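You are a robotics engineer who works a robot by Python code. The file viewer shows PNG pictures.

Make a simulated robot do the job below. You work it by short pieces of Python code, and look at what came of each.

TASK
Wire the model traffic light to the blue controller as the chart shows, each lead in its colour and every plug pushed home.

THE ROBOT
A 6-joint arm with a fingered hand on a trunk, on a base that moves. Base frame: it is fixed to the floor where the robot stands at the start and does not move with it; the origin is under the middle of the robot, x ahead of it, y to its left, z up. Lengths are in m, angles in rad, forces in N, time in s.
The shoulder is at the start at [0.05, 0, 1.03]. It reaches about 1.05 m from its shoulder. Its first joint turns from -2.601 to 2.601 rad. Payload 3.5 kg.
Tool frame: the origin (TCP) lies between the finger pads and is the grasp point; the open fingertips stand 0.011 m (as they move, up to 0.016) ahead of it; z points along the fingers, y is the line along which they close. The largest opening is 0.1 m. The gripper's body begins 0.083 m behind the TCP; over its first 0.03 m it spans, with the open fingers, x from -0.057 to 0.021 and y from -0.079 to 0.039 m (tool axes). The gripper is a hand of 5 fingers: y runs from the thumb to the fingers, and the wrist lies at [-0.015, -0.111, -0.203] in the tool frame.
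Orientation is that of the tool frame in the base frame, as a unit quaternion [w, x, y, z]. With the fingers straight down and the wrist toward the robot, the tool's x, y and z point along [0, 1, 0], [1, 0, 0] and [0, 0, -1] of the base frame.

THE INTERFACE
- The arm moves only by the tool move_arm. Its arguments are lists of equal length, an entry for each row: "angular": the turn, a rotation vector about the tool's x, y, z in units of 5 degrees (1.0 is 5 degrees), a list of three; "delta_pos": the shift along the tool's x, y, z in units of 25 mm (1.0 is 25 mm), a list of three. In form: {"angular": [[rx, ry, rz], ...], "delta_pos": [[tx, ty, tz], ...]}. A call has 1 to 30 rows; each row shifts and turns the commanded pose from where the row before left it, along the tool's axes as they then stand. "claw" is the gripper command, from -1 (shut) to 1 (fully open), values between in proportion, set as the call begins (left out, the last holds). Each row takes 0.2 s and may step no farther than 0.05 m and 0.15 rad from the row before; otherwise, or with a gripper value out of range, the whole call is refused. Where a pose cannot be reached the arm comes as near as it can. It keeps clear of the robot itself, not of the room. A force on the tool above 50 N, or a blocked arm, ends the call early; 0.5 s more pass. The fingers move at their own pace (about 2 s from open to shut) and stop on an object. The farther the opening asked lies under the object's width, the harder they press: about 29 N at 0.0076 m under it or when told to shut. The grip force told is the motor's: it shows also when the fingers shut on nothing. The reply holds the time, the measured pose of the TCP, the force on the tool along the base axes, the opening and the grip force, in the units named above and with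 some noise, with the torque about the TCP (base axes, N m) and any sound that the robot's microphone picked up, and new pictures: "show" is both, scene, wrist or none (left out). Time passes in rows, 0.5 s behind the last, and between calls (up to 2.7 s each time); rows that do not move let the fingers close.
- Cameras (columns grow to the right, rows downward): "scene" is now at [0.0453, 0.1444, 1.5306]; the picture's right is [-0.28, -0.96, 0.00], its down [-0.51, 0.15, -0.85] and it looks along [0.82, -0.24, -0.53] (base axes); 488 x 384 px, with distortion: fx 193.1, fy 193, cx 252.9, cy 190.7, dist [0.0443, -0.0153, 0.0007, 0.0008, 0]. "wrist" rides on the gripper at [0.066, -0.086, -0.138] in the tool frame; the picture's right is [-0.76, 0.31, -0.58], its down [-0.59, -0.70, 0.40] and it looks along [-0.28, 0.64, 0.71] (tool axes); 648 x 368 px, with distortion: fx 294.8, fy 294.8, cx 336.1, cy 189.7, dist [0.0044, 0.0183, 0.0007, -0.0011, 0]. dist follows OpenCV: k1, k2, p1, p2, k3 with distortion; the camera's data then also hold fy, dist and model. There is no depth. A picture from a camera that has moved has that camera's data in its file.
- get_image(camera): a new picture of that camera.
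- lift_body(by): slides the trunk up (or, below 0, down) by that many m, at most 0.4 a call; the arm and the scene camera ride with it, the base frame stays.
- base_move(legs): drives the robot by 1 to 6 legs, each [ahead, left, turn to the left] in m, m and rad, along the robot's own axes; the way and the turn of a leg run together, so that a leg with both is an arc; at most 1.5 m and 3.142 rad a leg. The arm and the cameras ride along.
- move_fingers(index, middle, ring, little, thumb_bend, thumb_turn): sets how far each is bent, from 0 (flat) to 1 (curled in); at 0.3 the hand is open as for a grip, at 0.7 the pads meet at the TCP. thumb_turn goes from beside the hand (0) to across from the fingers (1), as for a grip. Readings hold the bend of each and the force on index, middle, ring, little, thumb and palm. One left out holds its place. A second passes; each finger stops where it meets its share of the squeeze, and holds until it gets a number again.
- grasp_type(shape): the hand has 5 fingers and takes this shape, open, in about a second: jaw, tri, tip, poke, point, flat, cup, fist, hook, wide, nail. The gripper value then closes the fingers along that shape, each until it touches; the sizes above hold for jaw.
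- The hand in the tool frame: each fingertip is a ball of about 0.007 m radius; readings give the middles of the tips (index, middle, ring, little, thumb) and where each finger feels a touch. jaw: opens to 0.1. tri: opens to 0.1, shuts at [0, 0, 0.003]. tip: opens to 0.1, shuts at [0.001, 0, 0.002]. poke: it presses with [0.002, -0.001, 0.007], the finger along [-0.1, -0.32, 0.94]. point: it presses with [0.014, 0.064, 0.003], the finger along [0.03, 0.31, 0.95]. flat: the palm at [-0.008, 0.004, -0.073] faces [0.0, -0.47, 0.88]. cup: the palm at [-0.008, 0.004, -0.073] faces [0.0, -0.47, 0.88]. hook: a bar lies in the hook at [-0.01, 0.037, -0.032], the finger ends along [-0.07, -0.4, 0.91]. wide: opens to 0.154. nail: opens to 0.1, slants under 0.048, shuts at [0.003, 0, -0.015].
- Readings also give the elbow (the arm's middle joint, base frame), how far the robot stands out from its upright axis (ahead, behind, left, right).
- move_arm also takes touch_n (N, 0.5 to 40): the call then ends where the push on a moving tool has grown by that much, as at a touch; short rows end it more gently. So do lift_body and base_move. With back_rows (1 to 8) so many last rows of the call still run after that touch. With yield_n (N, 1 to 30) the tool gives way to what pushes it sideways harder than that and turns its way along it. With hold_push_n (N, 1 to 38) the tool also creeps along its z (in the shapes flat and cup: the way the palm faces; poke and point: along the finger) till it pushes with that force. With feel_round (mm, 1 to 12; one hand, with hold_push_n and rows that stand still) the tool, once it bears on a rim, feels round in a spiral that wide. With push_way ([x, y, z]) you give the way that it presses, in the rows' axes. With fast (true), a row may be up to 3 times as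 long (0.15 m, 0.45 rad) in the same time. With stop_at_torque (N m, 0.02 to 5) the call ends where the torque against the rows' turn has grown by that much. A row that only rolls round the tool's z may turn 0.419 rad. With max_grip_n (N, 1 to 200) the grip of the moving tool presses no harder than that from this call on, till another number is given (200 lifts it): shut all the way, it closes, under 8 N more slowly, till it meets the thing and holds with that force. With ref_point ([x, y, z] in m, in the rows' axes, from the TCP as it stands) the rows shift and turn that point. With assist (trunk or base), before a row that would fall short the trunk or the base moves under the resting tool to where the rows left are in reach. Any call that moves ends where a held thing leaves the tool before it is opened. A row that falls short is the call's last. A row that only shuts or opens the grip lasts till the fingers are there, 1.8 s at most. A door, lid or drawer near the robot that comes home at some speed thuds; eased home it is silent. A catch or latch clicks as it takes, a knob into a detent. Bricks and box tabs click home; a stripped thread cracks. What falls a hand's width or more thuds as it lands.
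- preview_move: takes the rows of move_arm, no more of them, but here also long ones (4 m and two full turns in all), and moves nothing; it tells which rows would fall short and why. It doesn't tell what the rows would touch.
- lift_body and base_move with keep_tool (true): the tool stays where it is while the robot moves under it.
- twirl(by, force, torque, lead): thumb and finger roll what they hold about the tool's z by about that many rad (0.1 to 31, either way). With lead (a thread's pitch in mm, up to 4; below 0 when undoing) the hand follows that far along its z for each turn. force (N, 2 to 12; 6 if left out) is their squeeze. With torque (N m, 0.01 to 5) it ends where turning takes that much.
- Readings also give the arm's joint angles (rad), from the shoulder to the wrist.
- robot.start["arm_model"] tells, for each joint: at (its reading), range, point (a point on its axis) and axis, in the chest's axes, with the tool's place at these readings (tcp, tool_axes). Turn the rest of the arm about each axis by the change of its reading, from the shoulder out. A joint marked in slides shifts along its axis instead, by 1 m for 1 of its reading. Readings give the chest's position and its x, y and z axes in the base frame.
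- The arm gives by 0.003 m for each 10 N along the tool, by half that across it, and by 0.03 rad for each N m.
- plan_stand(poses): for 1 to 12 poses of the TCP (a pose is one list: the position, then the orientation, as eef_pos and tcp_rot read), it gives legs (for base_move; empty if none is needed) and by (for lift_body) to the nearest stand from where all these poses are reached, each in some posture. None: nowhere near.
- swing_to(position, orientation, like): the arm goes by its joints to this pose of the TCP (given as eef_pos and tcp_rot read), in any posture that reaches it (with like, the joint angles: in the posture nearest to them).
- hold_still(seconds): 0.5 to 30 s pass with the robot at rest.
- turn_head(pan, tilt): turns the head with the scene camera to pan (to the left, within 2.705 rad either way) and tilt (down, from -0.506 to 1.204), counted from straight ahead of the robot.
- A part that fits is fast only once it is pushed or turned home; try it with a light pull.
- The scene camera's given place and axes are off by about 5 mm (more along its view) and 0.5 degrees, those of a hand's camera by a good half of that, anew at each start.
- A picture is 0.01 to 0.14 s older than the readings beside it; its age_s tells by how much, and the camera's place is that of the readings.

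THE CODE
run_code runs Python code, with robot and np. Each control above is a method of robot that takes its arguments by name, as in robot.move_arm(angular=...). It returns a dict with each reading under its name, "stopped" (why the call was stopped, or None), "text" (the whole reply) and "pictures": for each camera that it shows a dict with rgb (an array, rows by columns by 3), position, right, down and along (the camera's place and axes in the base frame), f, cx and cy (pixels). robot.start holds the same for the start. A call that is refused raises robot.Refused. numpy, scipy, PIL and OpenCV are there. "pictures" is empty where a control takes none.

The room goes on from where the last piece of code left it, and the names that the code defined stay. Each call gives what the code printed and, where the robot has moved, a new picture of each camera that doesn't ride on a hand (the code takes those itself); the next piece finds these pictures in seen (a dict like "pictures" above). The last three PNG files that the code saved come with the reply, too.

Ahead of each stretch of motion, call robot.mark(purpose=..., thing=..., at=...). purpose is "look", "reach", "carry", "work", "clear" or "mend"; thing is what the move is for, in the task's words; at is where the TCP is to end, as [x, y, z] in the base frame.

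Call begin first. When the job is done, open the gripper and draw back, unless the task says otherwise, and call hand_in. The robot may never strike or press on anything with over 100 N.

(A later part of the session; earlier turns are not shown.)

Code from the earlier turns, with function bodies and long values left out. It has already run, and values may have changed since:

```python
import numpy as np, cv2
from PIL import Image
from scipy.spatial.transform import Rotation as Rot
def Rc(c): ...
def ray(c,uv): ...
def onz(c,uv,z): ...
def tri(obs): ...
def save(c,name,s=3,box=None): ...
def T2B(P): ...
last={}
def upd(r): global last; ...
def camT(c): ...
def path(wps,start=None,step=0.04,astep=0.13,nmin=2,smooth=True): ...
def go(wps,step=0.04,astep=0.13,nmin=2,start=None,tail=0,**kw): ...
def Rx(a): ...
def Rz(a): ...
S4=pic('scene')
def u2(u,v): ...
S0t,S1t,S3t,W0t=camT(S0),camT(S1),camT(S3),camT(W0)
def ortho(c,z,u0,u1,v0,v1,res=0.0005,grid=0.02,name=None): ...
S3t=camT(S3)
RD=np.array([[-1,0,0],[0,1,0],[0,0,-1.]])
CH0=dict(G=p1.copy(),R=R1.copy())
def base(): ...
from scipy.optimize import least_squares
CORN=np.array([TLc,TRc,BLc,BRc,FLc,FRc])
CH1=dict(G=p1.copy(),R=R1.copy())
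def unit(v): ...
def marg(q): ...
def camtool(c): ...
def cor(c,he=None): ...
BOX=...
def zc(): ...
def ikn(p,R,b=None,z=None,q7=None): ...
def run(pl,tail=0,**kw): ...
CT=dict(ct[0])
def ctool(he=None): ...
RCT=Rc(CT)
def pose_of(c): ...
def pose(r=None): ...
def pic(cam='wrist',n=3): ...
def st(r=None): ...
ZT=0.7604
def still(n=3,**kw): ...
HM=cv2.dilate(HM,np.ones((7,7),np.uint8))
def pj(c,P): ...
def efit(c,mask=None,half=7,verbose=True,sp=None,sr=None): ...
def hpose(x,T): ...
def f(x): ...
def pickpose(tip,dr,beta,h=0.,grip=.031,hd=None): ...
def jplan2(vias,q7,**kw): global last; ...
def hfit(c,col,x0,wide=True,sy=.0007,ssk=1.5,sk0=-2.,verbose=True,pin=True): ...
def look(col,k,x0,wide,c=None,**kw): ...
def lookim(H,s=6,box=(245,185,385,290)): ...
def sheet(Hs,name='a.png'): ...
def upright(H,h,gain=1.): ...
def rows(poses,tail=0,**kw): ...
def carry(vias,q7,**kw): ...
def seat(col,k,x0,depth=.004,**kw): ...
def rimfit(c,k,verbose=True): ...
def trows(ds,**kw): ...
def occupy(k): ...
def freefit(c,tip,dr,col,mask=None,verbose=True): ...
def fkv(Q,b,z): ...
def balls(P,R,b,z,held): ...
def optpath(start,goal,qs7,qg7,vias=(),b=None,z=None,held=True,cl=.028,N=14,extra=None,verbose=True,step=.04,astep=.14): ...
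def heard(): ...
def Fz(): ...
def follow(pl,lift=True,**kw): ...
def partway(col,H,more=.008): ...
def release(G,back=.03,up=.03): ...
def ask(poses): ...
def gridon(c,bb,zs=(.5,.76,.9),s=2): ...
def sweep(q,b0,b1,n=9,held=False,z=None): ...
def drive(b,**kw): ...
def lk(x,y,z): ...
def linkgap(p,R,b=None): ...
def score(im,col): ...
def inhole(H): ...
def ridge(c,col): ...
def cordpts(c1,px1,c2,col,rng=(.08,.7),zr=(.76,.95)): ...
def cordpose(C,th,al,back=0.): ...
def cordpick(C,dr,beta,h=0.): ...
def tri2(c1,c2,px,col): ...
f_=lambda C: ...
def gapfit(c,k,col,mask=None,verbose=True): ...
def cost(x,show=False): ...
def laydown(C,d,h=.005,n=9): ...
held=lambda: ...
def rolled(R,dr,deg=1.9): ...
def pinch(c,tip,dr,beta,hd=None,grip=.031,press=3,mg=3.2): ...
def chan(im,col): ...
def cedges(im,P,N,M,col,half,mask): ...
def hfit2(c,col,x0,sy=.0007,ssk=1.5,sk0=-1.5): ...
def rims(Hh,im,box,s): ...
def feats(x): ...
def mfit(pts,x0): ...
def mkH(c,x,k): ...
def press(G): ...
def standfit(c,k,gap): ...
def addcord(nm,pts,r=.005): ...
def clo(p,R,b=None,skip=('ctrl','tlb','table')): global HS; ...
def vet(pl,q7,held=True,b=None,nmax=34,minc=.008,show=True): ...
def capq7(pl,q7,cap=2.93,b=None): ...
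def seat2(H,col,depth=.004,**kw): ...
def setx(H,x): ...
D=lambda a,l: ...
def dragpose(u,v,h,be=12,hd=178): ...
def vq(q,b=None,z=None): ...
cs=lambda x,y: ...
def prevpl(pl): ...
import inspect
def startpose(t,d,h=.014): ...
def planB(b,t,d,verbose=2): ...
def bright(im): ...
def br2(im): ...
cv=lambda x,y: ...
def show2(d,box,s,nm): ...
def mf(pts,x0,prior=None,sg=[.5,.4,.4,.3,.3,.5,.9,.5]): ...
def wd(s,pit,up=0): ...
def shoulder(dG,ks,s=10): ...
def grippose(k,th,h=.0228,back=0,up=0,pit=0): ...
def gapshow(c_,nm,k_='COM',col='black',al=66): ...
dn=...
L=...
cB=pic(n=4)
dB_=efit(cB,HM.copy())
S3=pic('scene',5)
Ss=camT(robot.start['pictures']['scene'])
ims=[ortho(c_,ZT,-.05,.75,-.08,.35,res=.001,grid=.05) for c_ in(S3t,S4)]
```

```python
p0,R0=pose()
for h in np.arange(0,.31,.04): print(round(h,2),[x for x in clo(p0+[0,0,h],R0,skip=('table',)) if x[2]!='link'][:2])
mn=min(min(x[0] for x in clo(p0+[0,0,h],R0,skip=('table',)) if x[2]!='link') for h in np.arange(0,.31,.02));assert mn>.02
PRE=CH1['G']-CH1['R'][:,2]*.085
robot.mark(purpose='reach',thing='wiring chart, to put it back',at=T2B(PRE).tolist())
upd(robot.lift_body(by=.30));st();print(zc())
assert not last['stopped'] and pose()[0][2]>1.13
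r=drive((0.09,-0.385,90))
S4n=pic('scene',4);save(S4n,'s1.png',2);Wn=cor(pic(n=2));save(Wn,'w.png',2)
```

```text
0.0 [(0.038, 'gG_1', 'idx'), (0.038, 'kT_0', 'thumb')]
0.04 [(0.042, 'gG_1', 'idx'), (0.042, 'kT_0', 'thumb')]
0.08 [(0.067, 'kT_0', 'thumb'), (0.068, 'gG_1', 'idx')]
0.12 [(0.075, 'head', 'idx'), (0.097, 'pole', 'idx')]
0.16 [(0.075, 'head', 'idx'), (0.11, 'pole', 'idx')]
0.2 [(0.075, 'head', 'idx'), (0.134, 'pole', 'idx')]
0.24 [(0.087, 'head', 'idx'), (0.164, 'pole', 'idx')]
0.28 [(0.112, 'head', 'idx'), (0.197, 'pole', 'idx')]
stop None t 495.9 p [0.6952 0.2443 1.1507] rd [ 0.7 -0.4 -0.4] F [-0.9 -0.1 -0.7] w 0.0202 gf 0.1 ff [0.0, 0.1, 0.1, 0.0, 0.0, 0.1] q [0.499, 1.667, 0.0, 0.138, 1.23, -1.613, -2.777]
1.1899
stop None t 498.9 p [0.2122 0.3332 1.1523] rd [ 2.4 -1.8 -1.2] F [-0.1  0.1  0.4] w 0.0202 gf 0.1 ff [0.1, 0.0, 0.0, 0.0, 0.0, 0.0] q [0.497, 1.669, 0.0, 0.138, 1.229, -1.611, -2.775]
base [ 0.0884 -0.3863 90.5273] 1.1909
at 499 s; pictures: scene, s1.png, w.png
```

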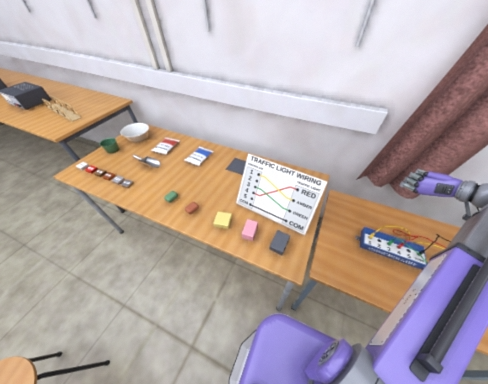

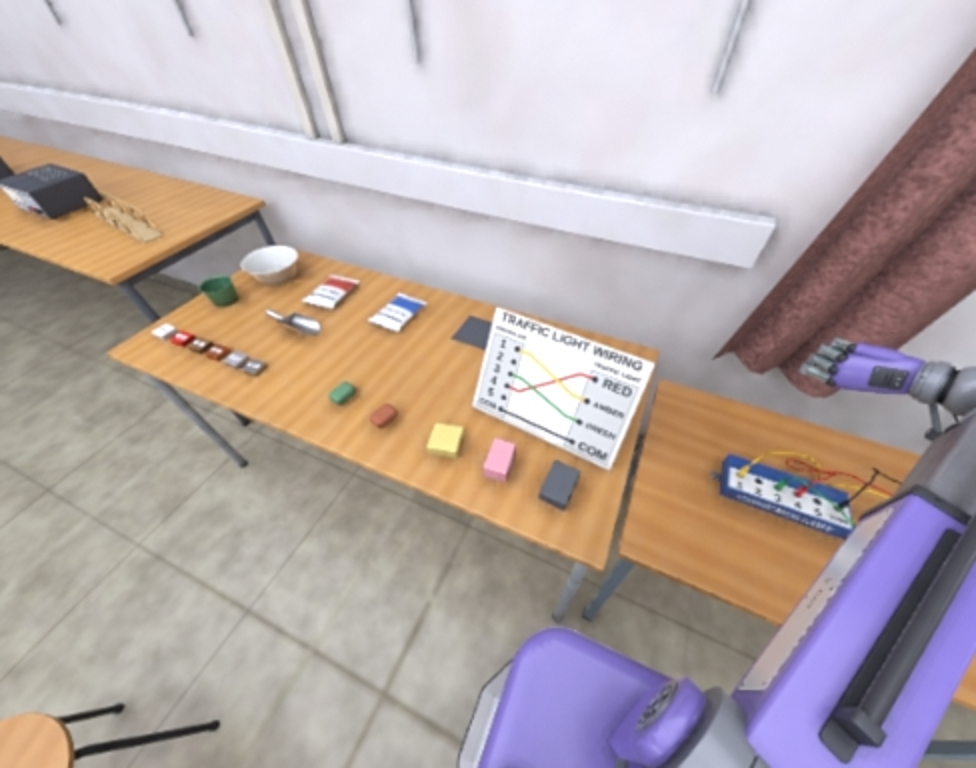

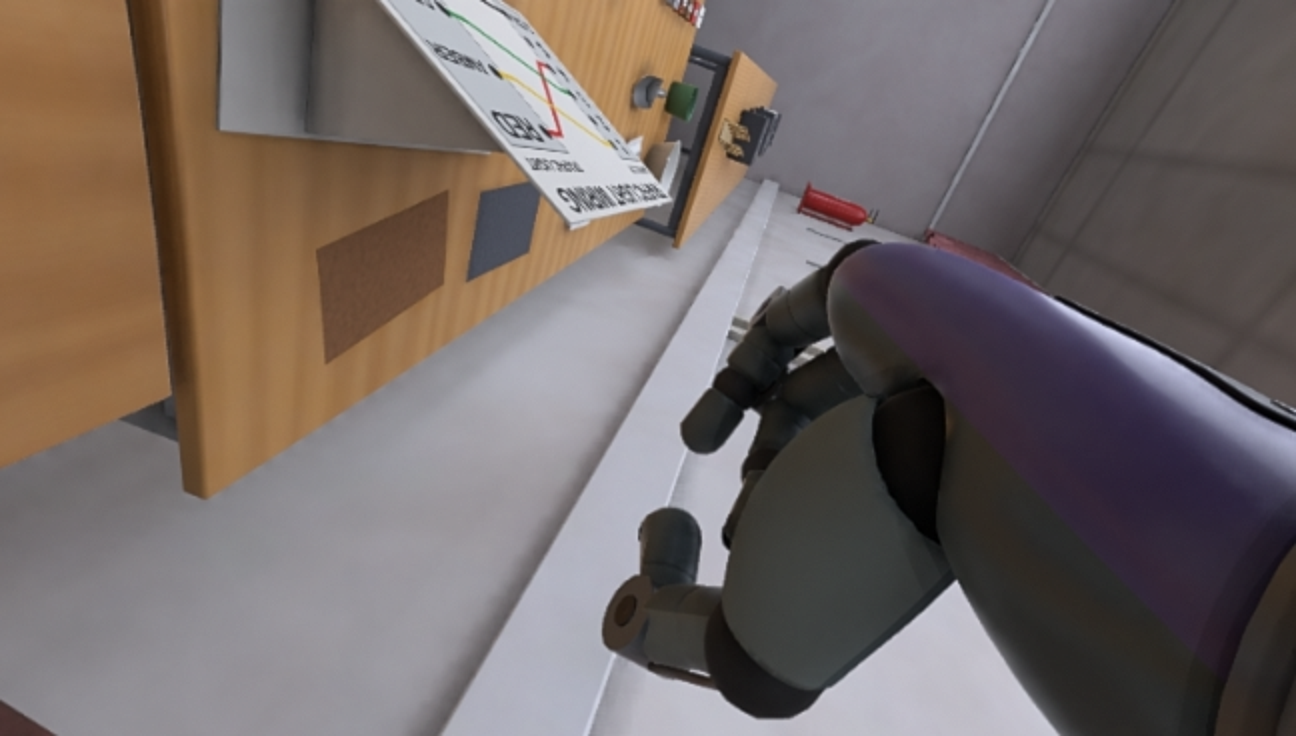

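```python
h2=lambda x,y:np.array([x,y])/2-.25;s3=lambda x,y:np.array([x,y])/10+[150,60]-.5
TLc,e1=tri([(Wn,h2(672,201)),(S4n,h2(496,308)),(S3,s3(158,108))]);TRc,e2=tri([(Wn,h2(568,226)),(S4n,h2(656,362)),(S3,s3(868,286))])
print(TLc,e1,TRc,e2,np.linalg.norm(TRc-TLc),np.degrees(np.arctan2(*(TRc-TLc)[[1,0]])))
BL,e1=tri([(S4n,h2(472,407)),(S3,s3(117,722))]);BR,e2=tri([(S4n,h2(610,470)),(S3,s3(735,958))]);print(BL,e1,BR,e2)
print(onz(S4n,h2(472,407),ZT),onz(S4n,h2(610,470),ZT),onz(Wn,h2(219,130),ZT+.003),tri([(Wn,h2(219,130)),(S3,s3(925,787))]))
print('orig: G - top mid',CH0['G']-(CORN[0]+CORN[1])/2,' parked: G - top mid',CH1['G']-(TLc+TRc)/2)
print(np.degrees(Rot.from_matrix(CH1['R']@CH0['R'].T).as_rotvec()))
```

```text
[-0.4563  0.3934  1.0285] [0.0015, 0.0012, 0.0024] [-0.0403  0.3478  1.029 ] [0.0028, 0.0032, 0.0009] 0.4184883366130203 -6.253366003915993
[-0.4732  0.2447  0.7704] [0.0008, 0.0008] [-0.0584  0.1984  0.7715] [0.0009, 0.0009]
[-0.4774  0.2505  0.7604] [-0.0573  0.2061  0.7604] [-0.0406  0.3719  0.7634] (array([-0.0371,  0.3706,  0.7675]), [0.0005, 0.0005])
orig: G - top mid [-0.0023 -0.0149 -0.027 ]  parked: G - top mid [-0.0041 -0.0122 -0.023 ]
[-1.0993  4.7659  7.9993]
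at 499 s; pictures: none, as the robot has not moved
```

```python
MID=(TLc+TRc)/2;yawC=-6.25
Gc=MID+Rz(yawC+2.6)@np.array([-.0023,-.0149,-.027])+[0,0,.001];Rg=Rz(yawC+4)@RD@Rx(33)
PRE=Gc-Rg[:,2]*.075
print(Gc,ikn(Gc,Rg,base(),None,.3).round(3),ikn(PRE,Rg,base(),None,.3).round(3))
BOX['chart']=([-.48,.2,.7],[-.035,.40,1.035])
p0,R0=pose();pl=optpath((p0,R0),(PRE,Rg),-2.78,.3,held=False,cl=.06,N=12,step=.045,astep=.14,verbose=2)
okv=vet(pl,-2.78,held=False,nmax=26);prevpl(pl)
```

```text
[-0.2515  0.3559  1.0027] [-0.419  1.624  0.     0.301 -0.031 -1.563  0.467] [-0.397  1.698  0.     0.344 -0.03  -1.636  0.442]
opt rows 20 margin -0.06 clear [('chart', 0.032, 20)]
   [0.212 0.333 1.152] [ 0.05 -0.04 -1.  ] [0.38 0.21 1.25] [ 0.5   1.67  0.15  1.23 -1.61 -2.77]
   [0.175 0.358 1.141] [ 0.02 -0.15 -0.99] [0.32 0.22 1.25] [ 0.41  1.67  0.13  1.16 -1.41 -2.58]
   [0.127 0.387 1.131] [-0.05 -0.32 -0.95] [0.25 0.24 1.26] [ 0.28  1.69  0.13  1.   -1.21 -2.25]
   [0.083 0.407 1.126] [-0.15 -0.47 -0.87] [0.19 0.27 1.28] [ 0.17  1.72  0.14  0.79 -1.12 -1.86]
   [0.039 0.419 1.121] [-0.27 -0.59 -0.76] [0.12 0.3  1.3 ] [ 0.06  1.74  0.16  0.59 -1.1  -1.48]
   [-0.008  0.426  1.115] [-0.41 -0.64 -0.65] [0.06 0.32 1.31] [-0.03  1.75  0.19  0.39 -1.13 -1.09]
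   [-0.057  0.426  1.108] [-0.55 -0.64 -0.54] [-0.01  0.34  1.32] [-0.13  1.75  0.22  0.21 -1.2  -0.72]
   [-0.108  0.422  1.1  ] [-0.69 -0.58 -0.44] [-0.07  0.36  1.32] [-0.22  1.75  0.25  0.08 -1.3  -0.37]
   [-0.159  0.415  1.091] [-0.81 -0.47 -0.36] [-0.14  0.38  1.32] [-0.29  1.74  0.28 -0.   -1.42 -0.06]
   [-0.211  0.405  1.078] [-0.89 -0.32 -0.31] [-0.19  0.4   1.31] [-0.36  1.72  0.32 -0.03 -1.55  0.23]
   [-0.25   0.397  1.066] [-0.94 -0.2  -0.29] [-0.23  0.41  1.3 ] [-0.4   1.7   0.34 -0.03 -1.64  0.44]
vet False rows 20 margin -0.059 jump 0.19 bad []
every row is in reach
fingertips at the last pose, as now bent (base frame): [[0.871, 0.379, 1.066], [0.869, 0.36, 1.098], [0.879, 0.35, 1.107], [0.888, 0.346, 1.113], [0.85, 0.359, 1.086]]
at 499 s; pictures: scene
```

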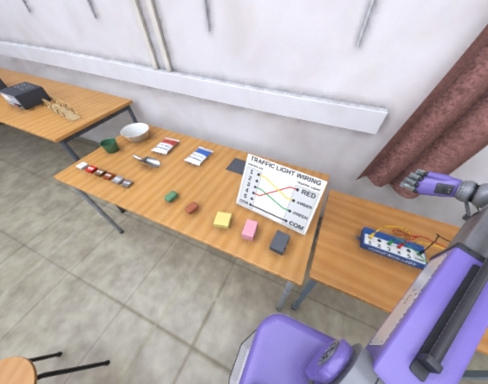

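```python
Rp=Rz(yawC+4)@RD@Rx(25);PRE=Gc-Rg[:,2]*.064+[0,-.002,.002]
pl=optpath((p0,R0),(PRE,Rp),-2.78,.4,held=False,cl=.06,N=12,step=.045,astep=.14,verbose=1)
assert vet(pl,-2.78,held=False,nmax=24)
print(np.round(pl[0][-6:],3))
robot.mark(purpose='reach',thing='wiring chart, to put it back',at=T2B(Gc).tolist())
upd(robot.grasp_type(shape='jaw'));st()
r=follow(pl,lift=False,claw=-.3,max_grip_n=18,tail=1);st()
Wc1=cor(pic(n=3));S5n=pic('scene',3)
def drawchart(c,pts,nm,s=2):
    o=np.array(Image.fromarray(c['rgb']).resize((c['rgb'].shape[1]*s,c['rgb'].shape[0]*s),Image.BICUBIC))
    for q in pj(c,pts): cv2.circle(o,tuple(((q+.5)*s).astype(int)),2,(255,0,0),-1)
    Image.fromarray(o).save(nm)
drawchart(Wc1,[TLc+(TRc-TLc)*t for t in np.linspace(0,1,43)],'w.png')
```

```text
opt rows 20 margin 0.124 clear [('chart', 0.025, 20)]
vet True rows 20 margin 0.124 jump 0.19 bad []
[[-0.132  0.396  1.093]
 [-0.158  0.394  1.087]
 [-0.184  0.393  1.08 ]
 [-0.21   0.391  1.073]
 [-0.237  0.389  1.064]
 [-0.25   0.389  1.058]]
stop None t 499.8 p [0.2117 0.3332 1.1523] rd [ 2.4 -1.7 -1.2] F [ 0.1  0.4 -0.8] w 0.0963 gf 0.0 ff [0.1, 0.0, 0.1, 0.0, 0.0, 0.0] q [0.497, 1.669, 0.0, 0.138, 1.229, -1.611, -2.775]
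stop None t 504.9 p [-0.2486  0.3876  1.0561] rd [ 0.5 -0.2  0.7] F [-0.6  0.3 -0.2] w 0.0347 gf 0.0 ff [0.1, 0.1, 0.0, 0.0, 0.0, 0.0] q [-0.429, 1.698, 0.0, 0.3, -0.098, -1.511, 0.468]
at 505 s; pictures: scene, w.png
```

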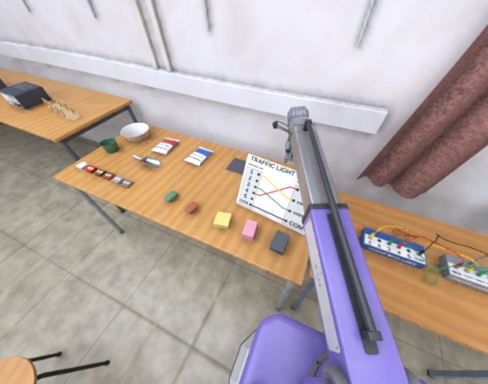

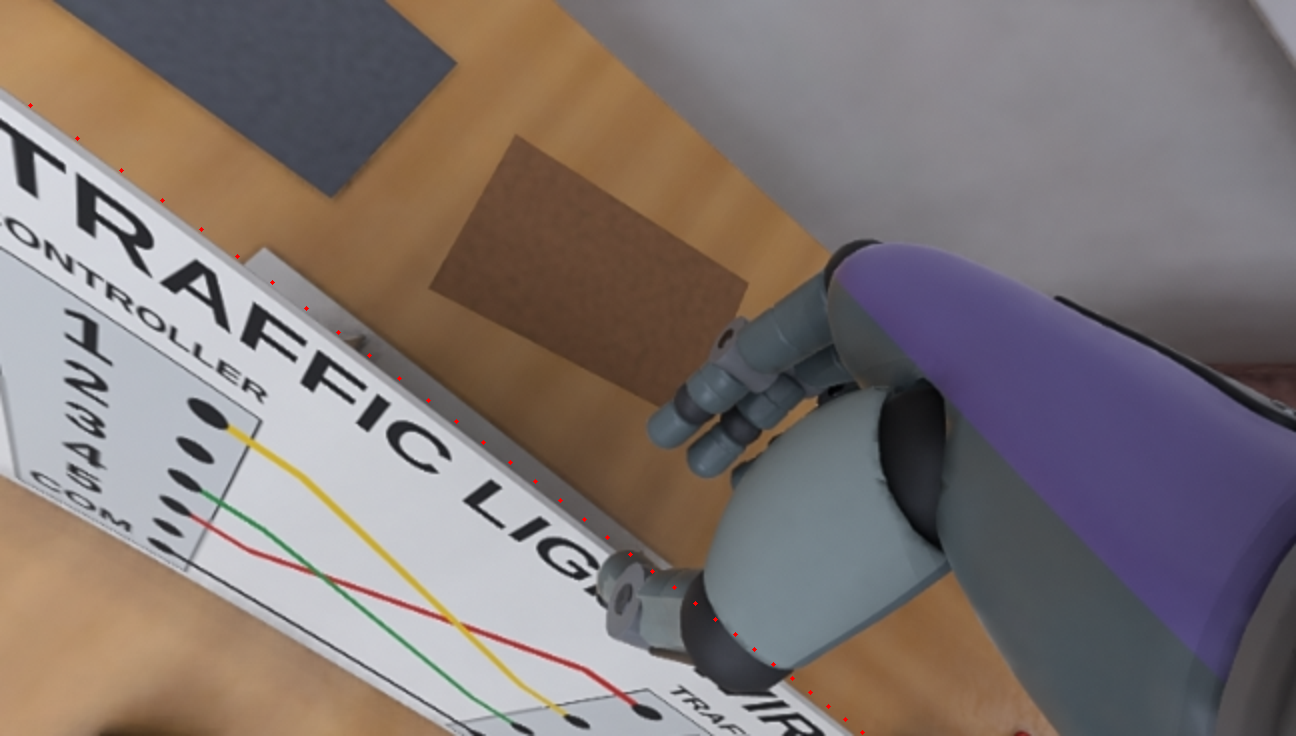

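```python
ex=unit(TRc-TLc);ex[2]=0;ex=unit(ex);ey=np.array([-ex[1],ex[0],0]);dB0=-np.sin(np.radians(30))*ey-np.cos(np.radians(30))*np.array([0,0,1.]);nB=np.cross(ex,dB0)
def onboard(c,uv):
    o,d=ray(c,uv);return o+d*((MID-o)@nB)/(d@nB)
def darkc(c,uv,r=7):
    g_=c['rgb'].astype(float).max(2);x0,y0=np.round(uv).astype(int);ys,xs=slice(max(y0-r,0),y0+r+1),slice(max(x0-r-3,0),x0+r+4);P=g_[ys,xs];m=(P<P.min()+.45*(np.percentile(P,80)-P.min())).astype(np.uint8)
    n,lab,stt,cen=cv2.connectedComponentsWithStats(m);cen=cen[1:]+[xs.start,ys.start];return cen[np.linalg.norm(cen-uv,axis=1).argmin()]
dots=[darkc(Wc1,h2(*q)) for q in[(208,414),(195,450),(184,480),(175,504),(169,527),(647,711),(577,721)]]
DOT=np.array([onboard(Wc1,q) for q in dots]);print(np.c_[(DOT-MID)@ex,(DOT-MID)@dB0].round(4))
FLc=MID-.209*ex+dB0*(MID[2]-ZT)/np.cos(np.radians(30));FRc=FLc+.418*ex;CC=np.array([TLc,TRc,FLc,FRc,FLc+.175*ey,FRc+.175*ey]);print(CC)
r=go([(Gc-Rg[:,2]*.03,Rz(yawC+4)@RD@Rx(31)),(Gc,Rg)],step=.018,astep=.06,tail=1,touch_n=6,claw=-.4);st()
Wc2=cor(pic(n=2));drawchart(Wc2,np.vstack([DOT,[TLc+(TRc-TLc)*t for t in np.linspace(0,1,43)]]),'w.png')
p,R=pose();print('tips from board (mm)',((p+np.array(last['fingertips'])@R.T-MID)@nB*1000).round(1),'below edge',((p+np.array(last['fingertips'])@R.T-MID)@dB0*1000).round(1))
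```

```text
[[-0.1243  0.0945]
 [-0.1245  0.1314]
 [-0.1245  0.1681]
 [-0.1249  0.2052]
 [-0.125   0.2417]
 [ 0.0983  0.0985]
 [ 0.0983  0.1608]]
[[-0.4563  0.3934  1.0285]
 [-0.0403  0.3478  1.029 ]
 [-0.4729  0.2393  0.7604]
 [-0.0574  0.1938  0.7604]
 [-0.4539  0.4133  0.7604]
 [-0.0384  0.3678  0.7604]]
stop None t 507.9 p [-0.251   0.3554  1.0036] rd [ 0.2 -0.3 -1.4] F [ 1.  -0.7  0.2] w 0.0275 gf 0.0 ff [0.0, 0.0, 0.1, 0.0, 0.0, 0.1] q [-0.431, 1.628, 0.0, 0.295, -0.033, -1.562, 0.473]
tips from board (mm) [ 20.9  21.6  23.6  26.1 -23.5] below edge [34.9 34.  29.5 18.5 31.5]
at 508 s; pictures: scene, w.png
```

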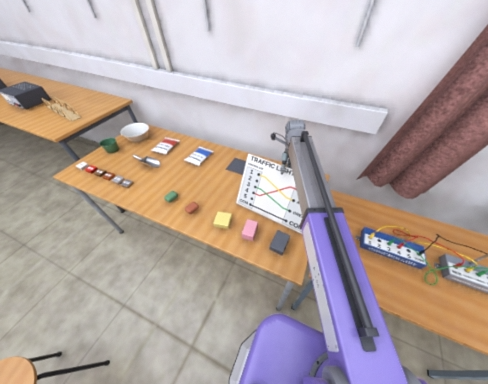

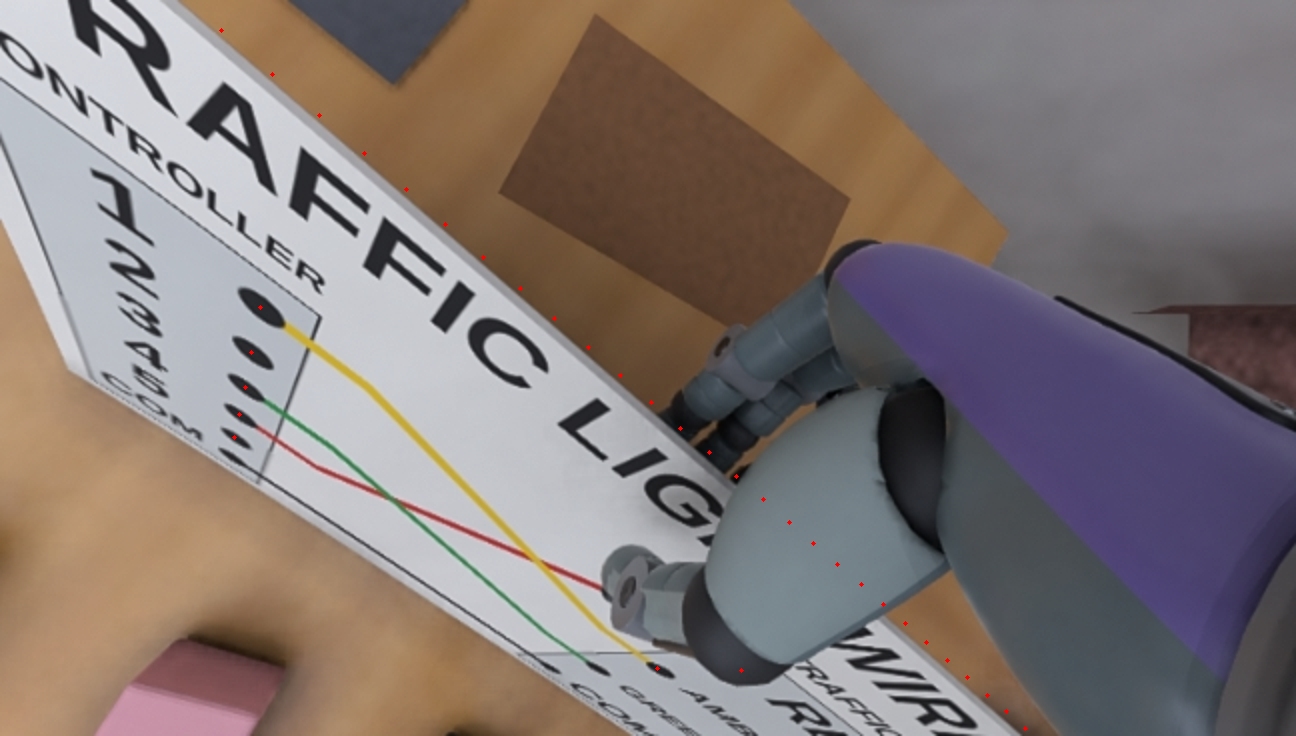

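```python
def track(c,CCs=None,verbose=True):
    """pose of the chart from its dots; it is assumed near its last place in the hand"""
    global CT
    p,R=c['pose'];X=DOT[[0,1,2,3,4,6]]
    def W(x,Y): return p+(((Y-CT['p0'])@CT['R0'])@(Rot.from_rotvec(x[:3]).as_matrix()).T+x[3:])@R.T
    return W
robot.mark(purpose='reach',thing='wiring chart, to put it back',at=T2B(Gc).tolist())
still(1,claw=-1,max_grip_n=26);st()
if last['gripper_force']<18: still(2);st()
Wc3=cor(pic(n=2));drawchart(Wc3,DOT,'w0.png')
p0,R0=pose();cF_=(FLc+FRc)/2
def pv_(p,R,c,axis,deg): Q=Rot.from_rotvec(axis*np.radians(deg)).as_matrix();return c+Q@(p-c),Q@R
if last['gripper_force']>18 and not last['stopped']:
    L=[pv_(p0,R0,cF_,ex,a_) for a_ in(0,1.5,4.5,8,11.5,14,15)]
    robot.mark(purpose='carry',thing='wiring chart back to its place in front of the boxes',at=T2B(L[-1][0]).tolist())
    r=rows(L,tail=1);st();Wc4=cor(pic(n=2));save(Wc4,'w.png',2)
```

```text
stop None t 509.5 p [-0.2503  0.3554  1.0026] rd [-0.6 -0.7 -0.6] F [-0.1  0.3 -0.1] w 0.0002 gf 25.7 ff [8.5, 5.4, 3.1, 0.1, 16.4, 0.0] q [-0.429, 1.628, 0.0, 0.295, -0.024, -1.564, 0.469]
stop None t 511.1 p [-0.2582  0.2875  1.0322] rd [-0.4  0.7 -0.1] F [-0.1 -0.  -3. ] w 0.0002 gf 25.7 ff [14.6, 7.9, 2.7, 0.0, 24.4, 0.0] q [-0.527, 1.676, 0.0, 0.192, -0.187, -1.405, 0.567]
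at 511 s; pictures: scene, w0.png, w.png
```

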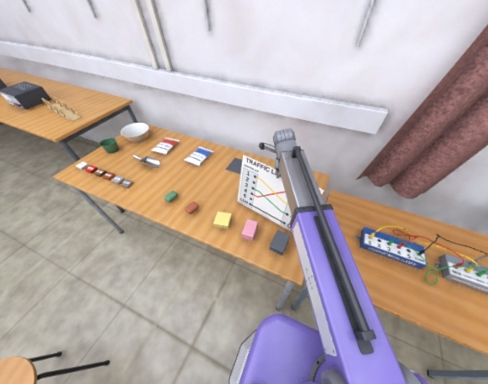

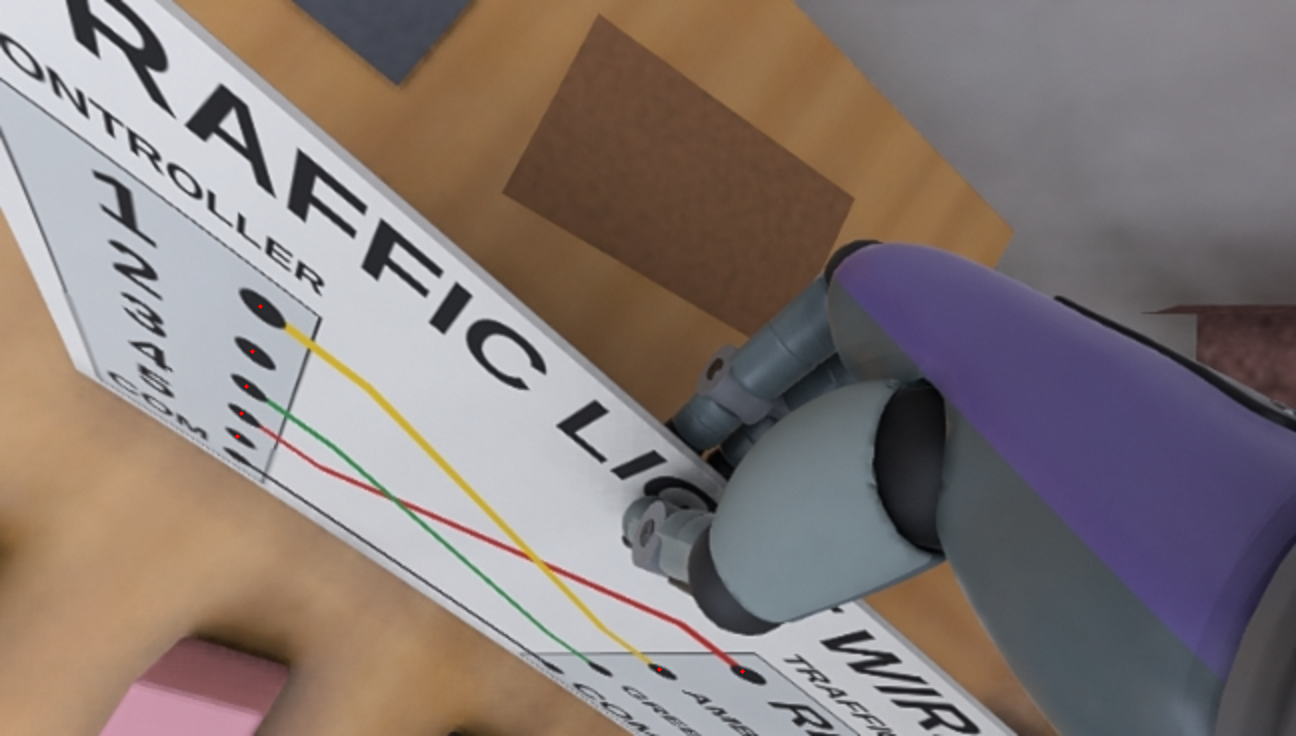

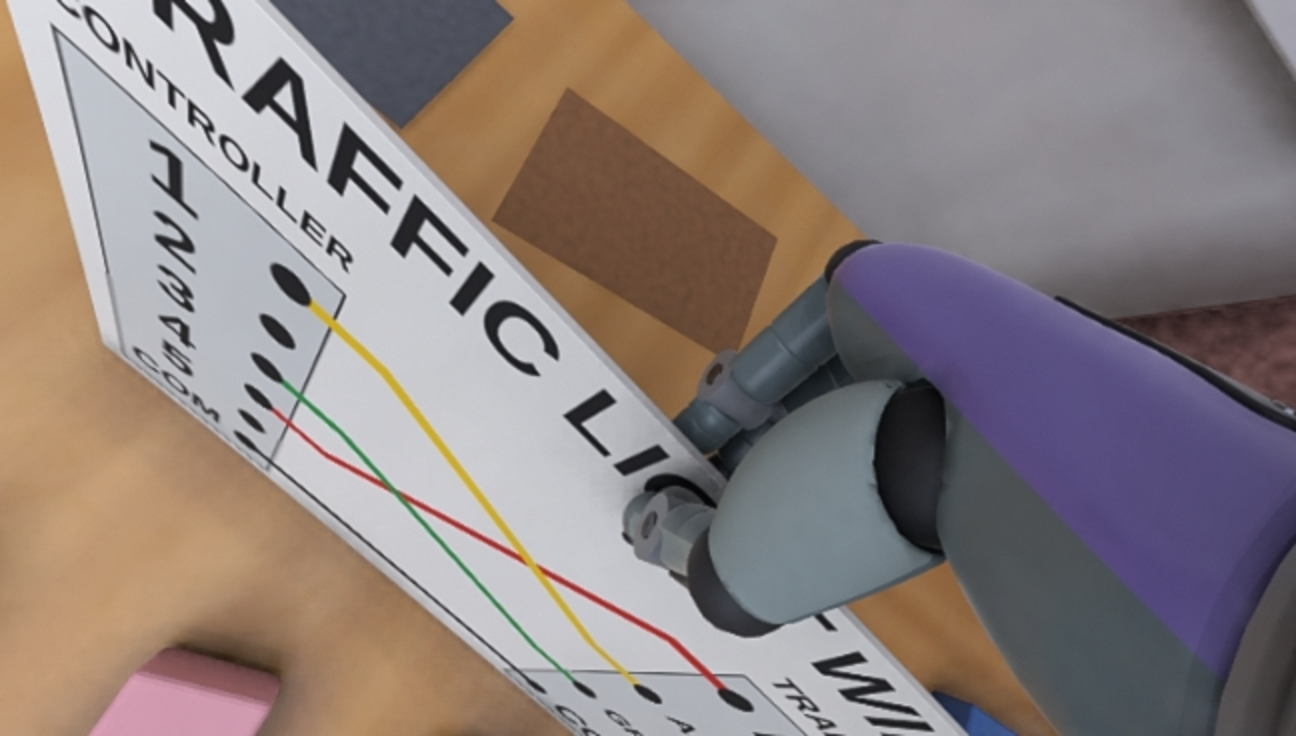

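```python
CT=dict(M=np.eye(3),t=np.zeros(3),p=Wc3['pose'][0],R=Wc3['pose'][1])
def track(c,px=None,verbose=True):
    """chart pose (x -> M x + t) from its dots, starting from its last place in the hand"""
    p,R=c['pose'];Q=R@CT['R'].T;M0=Q@CT['M'];t0=p+Q@(CT['t']-CT['p'])
    px=pj(c,DOT@M0.T+t0) if px is None else px
    px=np.array([darkc(c,q) for q in px]);G_=Wc3['pose'][0]
    def Wf(x): M=Rot.from_rotvec(x[:3]).as_matrix()@M0;return M,M0@G_+t0+x[3:]-M@G_
    def f(x): M,t=Wf(x);return np.r_[(pj(c,DOT@M.T+t)-px).ravel(),(M@G_+t-p)*120]
    s=least_squares(f,np.zeros(6),loss='soft_l1',f_scale=.7);M,t=Wf(s.x);CT.update(M=M,t=t,p=p,R=R);X=CC@M.T+t
    e=X[3]-X[2];yaw=np.degrees(np.arctan2(e[1],e[0]));roll=np.degrees(np.arcsin(e[2]/.418));pit=np.degrees(np.arcsin((X[4]-X[2])[2]/.175))
    if verbose: print('rms',np.sqrt(np.mean(s.fun[:14]**2)).round(2),'yaw %.1f right-end-up %.1f rear-up %.1f'%(yaw,roll,pit),'slip',((M@G_+t-p)*1000).round(1));print(X.round(3).tolist())
    return X,yaw,roll,pit
X,yaw,roll,pit=track(Wc4,[h2(*q) for q in[(291,285),(277,331),(266,367),(258,396),(251,420),(735,699),(647,693)]])
drawchart(Wc4,np.vstack([DOT,CC])@CT['M'].T+CT['t'],'w.png')
```

```text
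rms 0.15 yaw -11.7 right-end-up 1.2 rear-up 14.2 slip [ 0.8 -0.6  2. ]
[[-0.461, 0.338, 1.059], [-0.051, 0.253, 1.068], [-0.472, 0.254, 0.761], [-0.063, 0.169, 0.769], [-0.438, 0.42, 0.804], [-0.029, 0.335, 0.812]]
at 511 s; pictures: w.png
```

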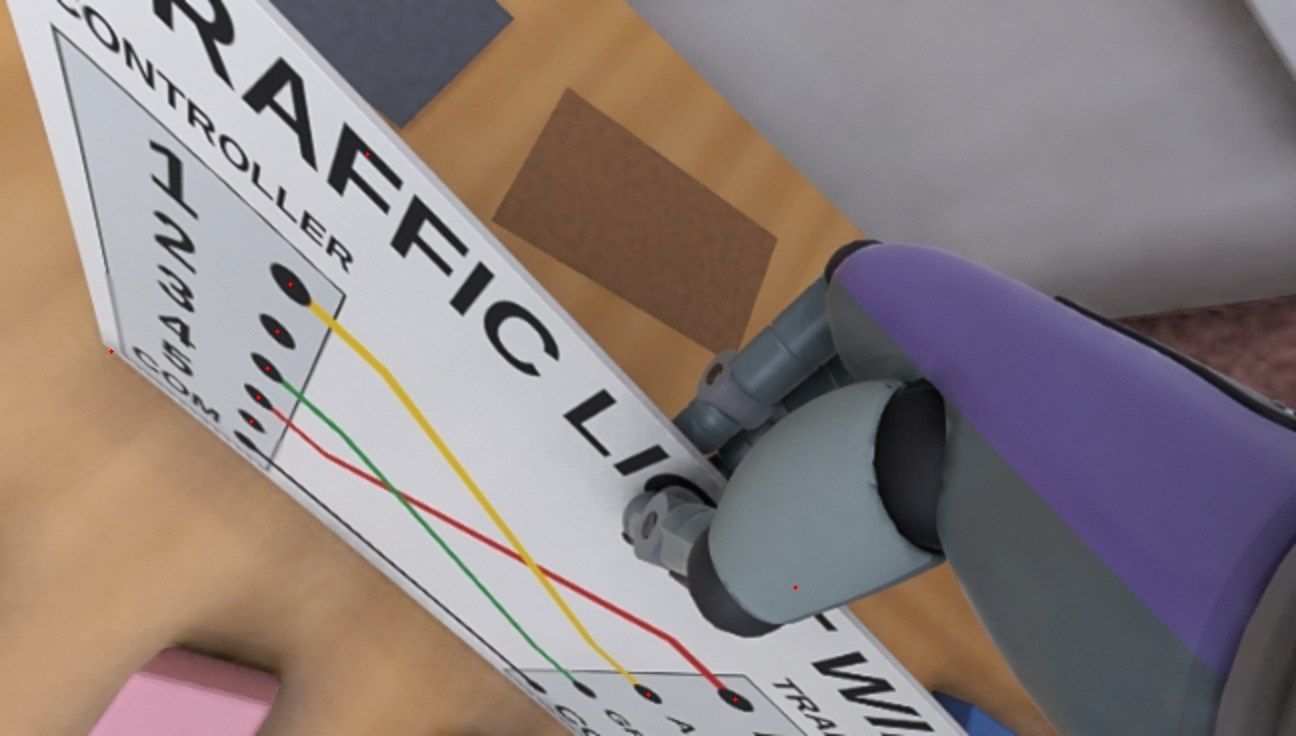

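```python
p0,R0=pose();Rq=Rz(9)@Rot.from_rotvec(np.array([0,1.,0])*np.radians(1.2)).as_matrix()@R0
pl=path([(p0+[0,0,.04],R0),(p0+[.005,-.004,.135],Rq)],step=.025,astep=.06)
for p,R in list(zip(*pl))[::3]: q=ikn(p,R,base(),None,.5);print(q.round(2),round(marg(q),2))
robot.mark(purpose='carry',thing='wiring chart back to its place in front of the boxes',at=T2B([.37,.155,1.005]).tolist())
r=run(pl,tail=2);st();Wc5=cor(pic(n=2));X,yaw,roll,pit=track(Wc5);drawchart(Wc5,np.vstack([DOT,CC])@CT['M'].T+CT['t'],'w.png')
```

```text
[-0.51  1.67  0.    0.2  -0.18 -1.4   0.57] 0.6
[-0.51  1.76  0.    0.2  -0.17 -1.48  0.52] 0.53
[-0.5   1.85  0.    0.21 -0.12 -1.55  0.39] 0.46
Traceback (most recent call last):
  File "code297", line 5, in <module>
    r=run(pl,tail=2);st();Wc5=cor(pic(n=2));X,yaw,roll,pit=track(Wc5);drawchart(Wc5,np.vstack([DOT,CC])@CT['M'].T+CT['t'],'w.png')
                     ~~^^
  File "code39", line 16, in st
    r=r or last;p,R=pose()
                    ~~~~^^
  File "code39", line 9, in pose
    c=camT(robot.get_image(camera='wrist')['pictures']['wrist']);_pc.update(t=last['t'],v=pose_of(c))
                                                                                          ~~~~~~~^^^
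  File "code39", line 4, in pose_of
    R=Rc(c)@RCT.T;return c['position']-R@CT['position'],R
                                         ~~^^^^^^^^^^^^
KeyError: 'position'
at 513 s; pictures: scene
```

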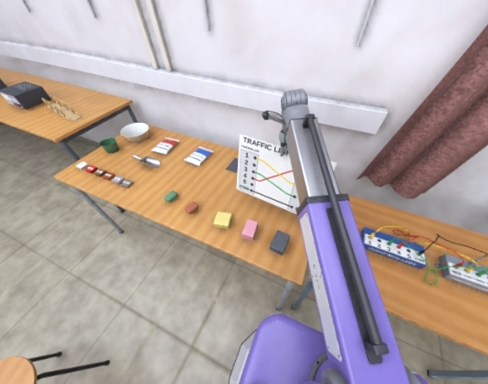

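```python
CK=CT;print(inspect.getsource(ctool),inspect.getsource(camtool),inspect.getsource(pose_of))
pp,RR=cB['pose'];CT=dict(cB);CT['position']=RR.T@(cB['position']-pp)
for k_ in('right','down','along'): CT[k_]=RR.T@cB[k_]
for k_ in('rgb','pose','tips','rd'): CT.pop(k_,None)
print(CT['position'],abs(Rc(CT)-RCT).max())
def track(c,px=None,verbose=True):
    p,R=c['pose'];Q=R@CK['R'].T;M0=Q@CK['M'];t0=p+Q@(CK['t']-CK['p'])
    px=pj(c,DOT@M0.T+t0) if px is None else px
    px=np.array([darkc(c,q) for q in px]);G_=Wc3['pose'][0]
    def Wf(x): M=Rot.from_rotvec(x[:3]).as_matrix()@M0;return M,M0@G_+t0+x[3:]-M@G_
    def f(x): M,t=Wf(x);return np.r_[(pj(c,DOT@M.T+t)-px).ravel(),(M@G_+t-p)*120]
    s=least_squares(f,np.zeros(6),loss='soft_l1',f_scale=.7);M,t=Wf(s.x);CK.update(M=M,t=t,p=p,R=R);X=CC@M.T+t
    e=X[3]-X[2];yaw=np.degrees(np.arctan2(e[1],e[0]));roll=np.degrees(np.arcsin(e[2]/.418));pit=np.degrees(np.arcsin((X[4]-X[2])[2]/.175))
    if verbose: print('rms',np.sqrt(np.mean(s.fun[:14]**2)).round(2),'yaw %.1f right-end-up %.1f rear-up %.1f'%(yaw,roll,pit),'slip',((M@G_+t-p)*1000).round(1));print(X.round(3).tolist())
    return X,yaw,roll,pit
st();Wc5=cor(pic(n=2));X,yaw,roll,pit=track(Wc5);drawchart(Wc5,np.vstack([DOT,CC])@CK['M'].T+CK['t'],'w.png')
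save(S1t,'s1.png',2)
```

```text
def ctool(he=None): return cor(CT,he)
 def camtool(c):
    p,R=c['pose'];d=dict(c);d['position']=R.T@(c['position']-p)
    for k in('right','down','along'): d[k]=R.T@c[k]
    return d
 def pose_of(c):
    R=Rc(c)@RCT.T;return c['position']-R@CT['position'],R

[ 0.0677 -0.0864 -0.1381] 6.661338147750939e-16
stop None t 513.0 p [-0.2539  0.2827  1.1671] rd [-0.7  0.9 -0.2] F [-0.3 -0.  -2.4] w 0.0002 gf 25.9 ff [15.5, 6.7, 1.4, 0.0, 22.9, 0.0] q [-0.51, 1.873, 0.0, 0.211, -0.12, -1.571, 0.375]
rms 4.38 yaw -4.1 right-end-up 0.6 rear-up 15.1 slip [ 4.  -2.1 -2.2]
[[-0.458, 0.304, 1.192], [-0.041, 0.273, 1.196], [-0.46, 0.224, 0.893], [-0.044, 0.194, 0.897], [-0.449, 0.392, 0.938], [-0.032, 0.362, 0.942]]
at 513 s; pictures: w.png, s1.png
```

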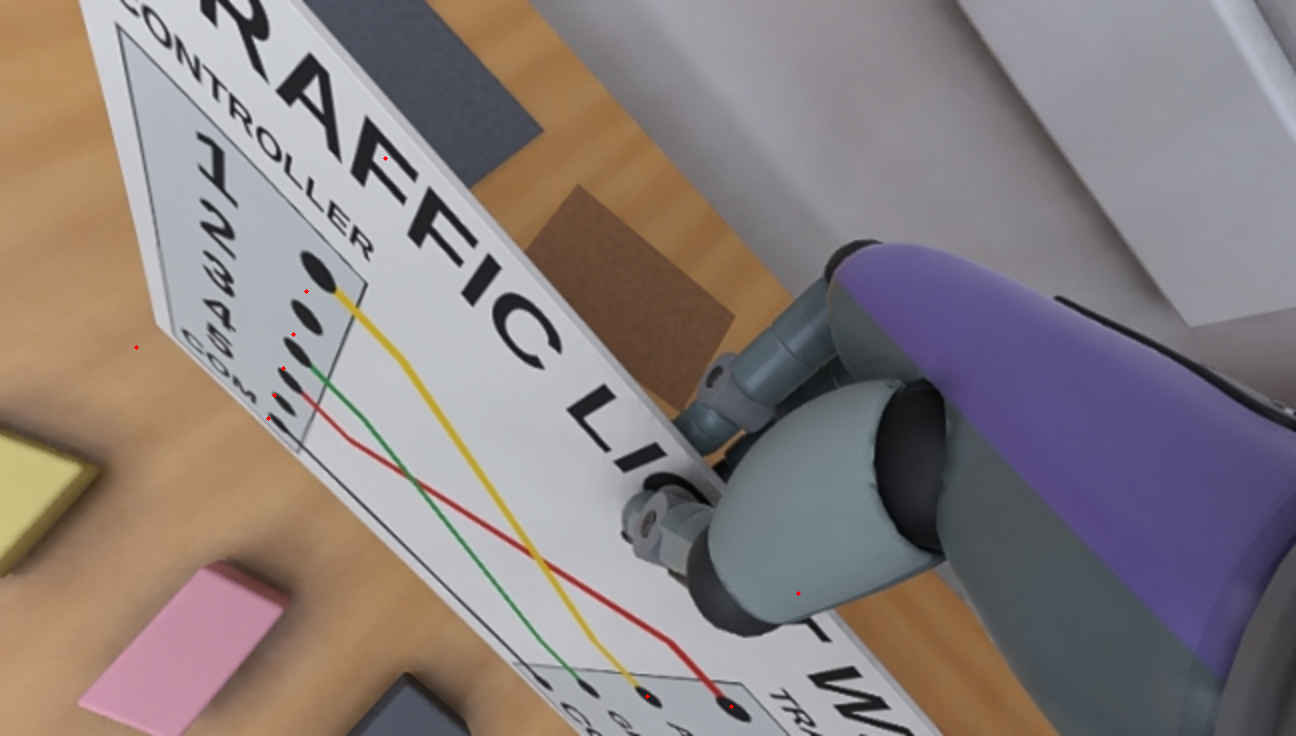

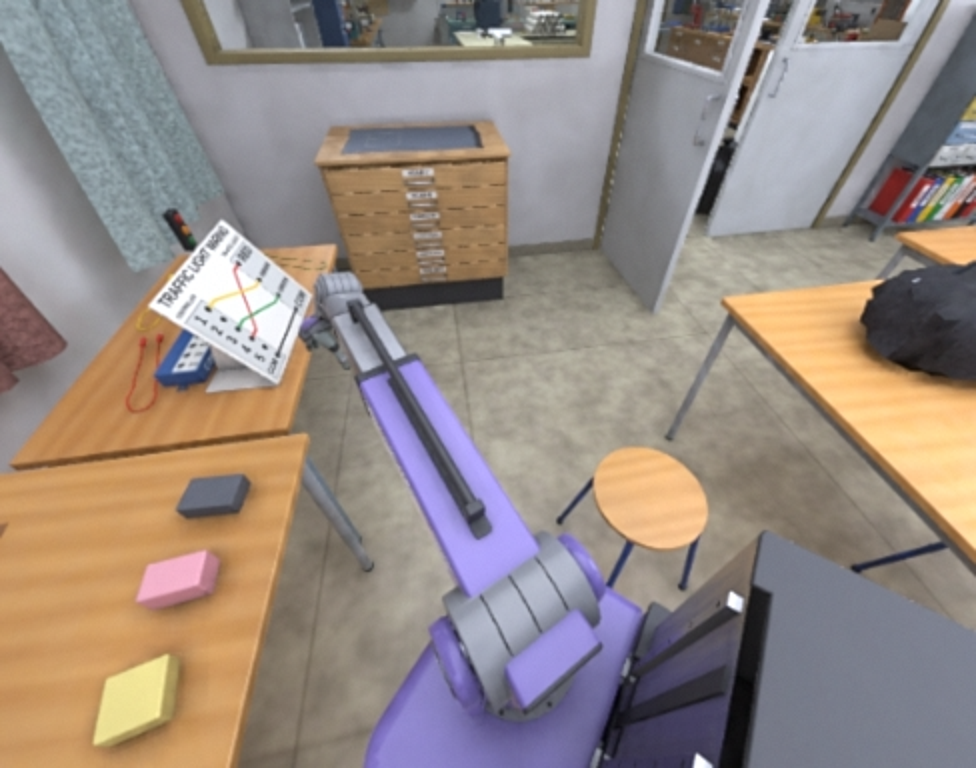

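```python
X,yaw,roll,pit=track(Wc5,[h2(*q) for q in[(318,271),(306,317),(297,353),(290,380),(284,404),(733,708),(648,696)]])
drawchart(Wc5,np.vstack([DOT,CC])@CK['M'].T+CK['t'],'w.png');print(onz(S1t,h2(668,440),0),onz(S1t,h2(560,520),0),onz(S1t,h2(683,588),0),onz(S1t,h2(730,300),.76))
print(last['fingertips'],last['bend'])
```

```text
rms 0.16 yaw -6.2 right-end-up 2.0 rear-up 16.3 slip [-0.1 -0.5  1.8]
[[-0.462, 0.312, 1.191], [-0.046, 0.267, 1.206], [-0.459, 0.238, 0.89], [-0.044, 0.193, 0.905], [-0.442, 0.405, 0.939], [-0.027, 0.36, 0.954]]
[ 0.2757 -1.3575  0.    ] [-0.0086 -0.7481  0.    ] [-0.3234 -1.1057  0.    ] [ 0.3044 -1.3469  0.76  ]
[[0.0062, 0.0064, 0.002], [-0.0124, 0.0034, 0.0039], [-0.0267, 0.0009, -0.001], [-0.0433, 0.0014, -0.0127], [0.0011, -0.007, 0.0021]] [0.7, 0.71, 0.72, 0.73, 0.7, 1.0]
at 513 s; pictures: w.png
```

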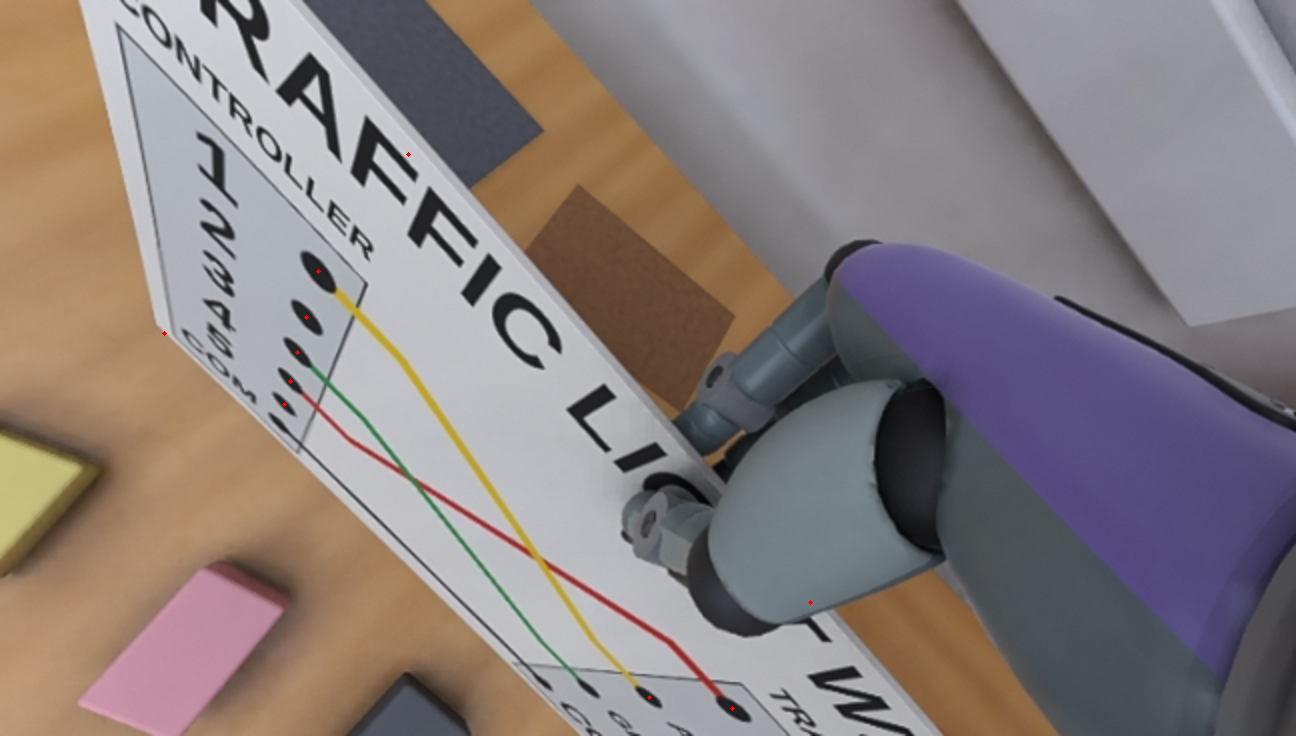

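```python
r=drive((0.665,-0.492,90.5))
Wc6=cor(pic(n=2));X,yaw,roll,pit=track(Wc6);drawchart(Wc6,np.vstack([DOT,CC])@CK['M'].T+CK['t'],'w.png');S6n=pic('scene',3);drawchart(S6n,X,'s1.png')
```

```text
stop None t 516.7 p [0.3268 0.1735 1.1669] rd [-0.3 -0.6  0.1] F [-0.9  0.3 -2.4] w 0.0002 gf 25.8 ff [14.0, 11.9, 1.5, 0.1, 25.8, 0.1] q [-0.51, 1.873, 0.0, 0.211, -0.12, -1.571, 0.377]
base [ 0.6715 -0.4949 90.1263] 1.1895
rms 0.34 yaw -5.4 right-end-up 0.2 rear-up 16.0 slip [ 1.3 -1.4  0.6]
[[0.121, 0.199, 1.196], [0.537, 0.16, 1.198], [0.115, 0.125, 0.895], [0.531, 0.085, 0.897], [0.131, 0.292, 0.944], [0.547, 0.253, 0.945]]
at 517 s; pictures: scene, w.png, s1.png
```

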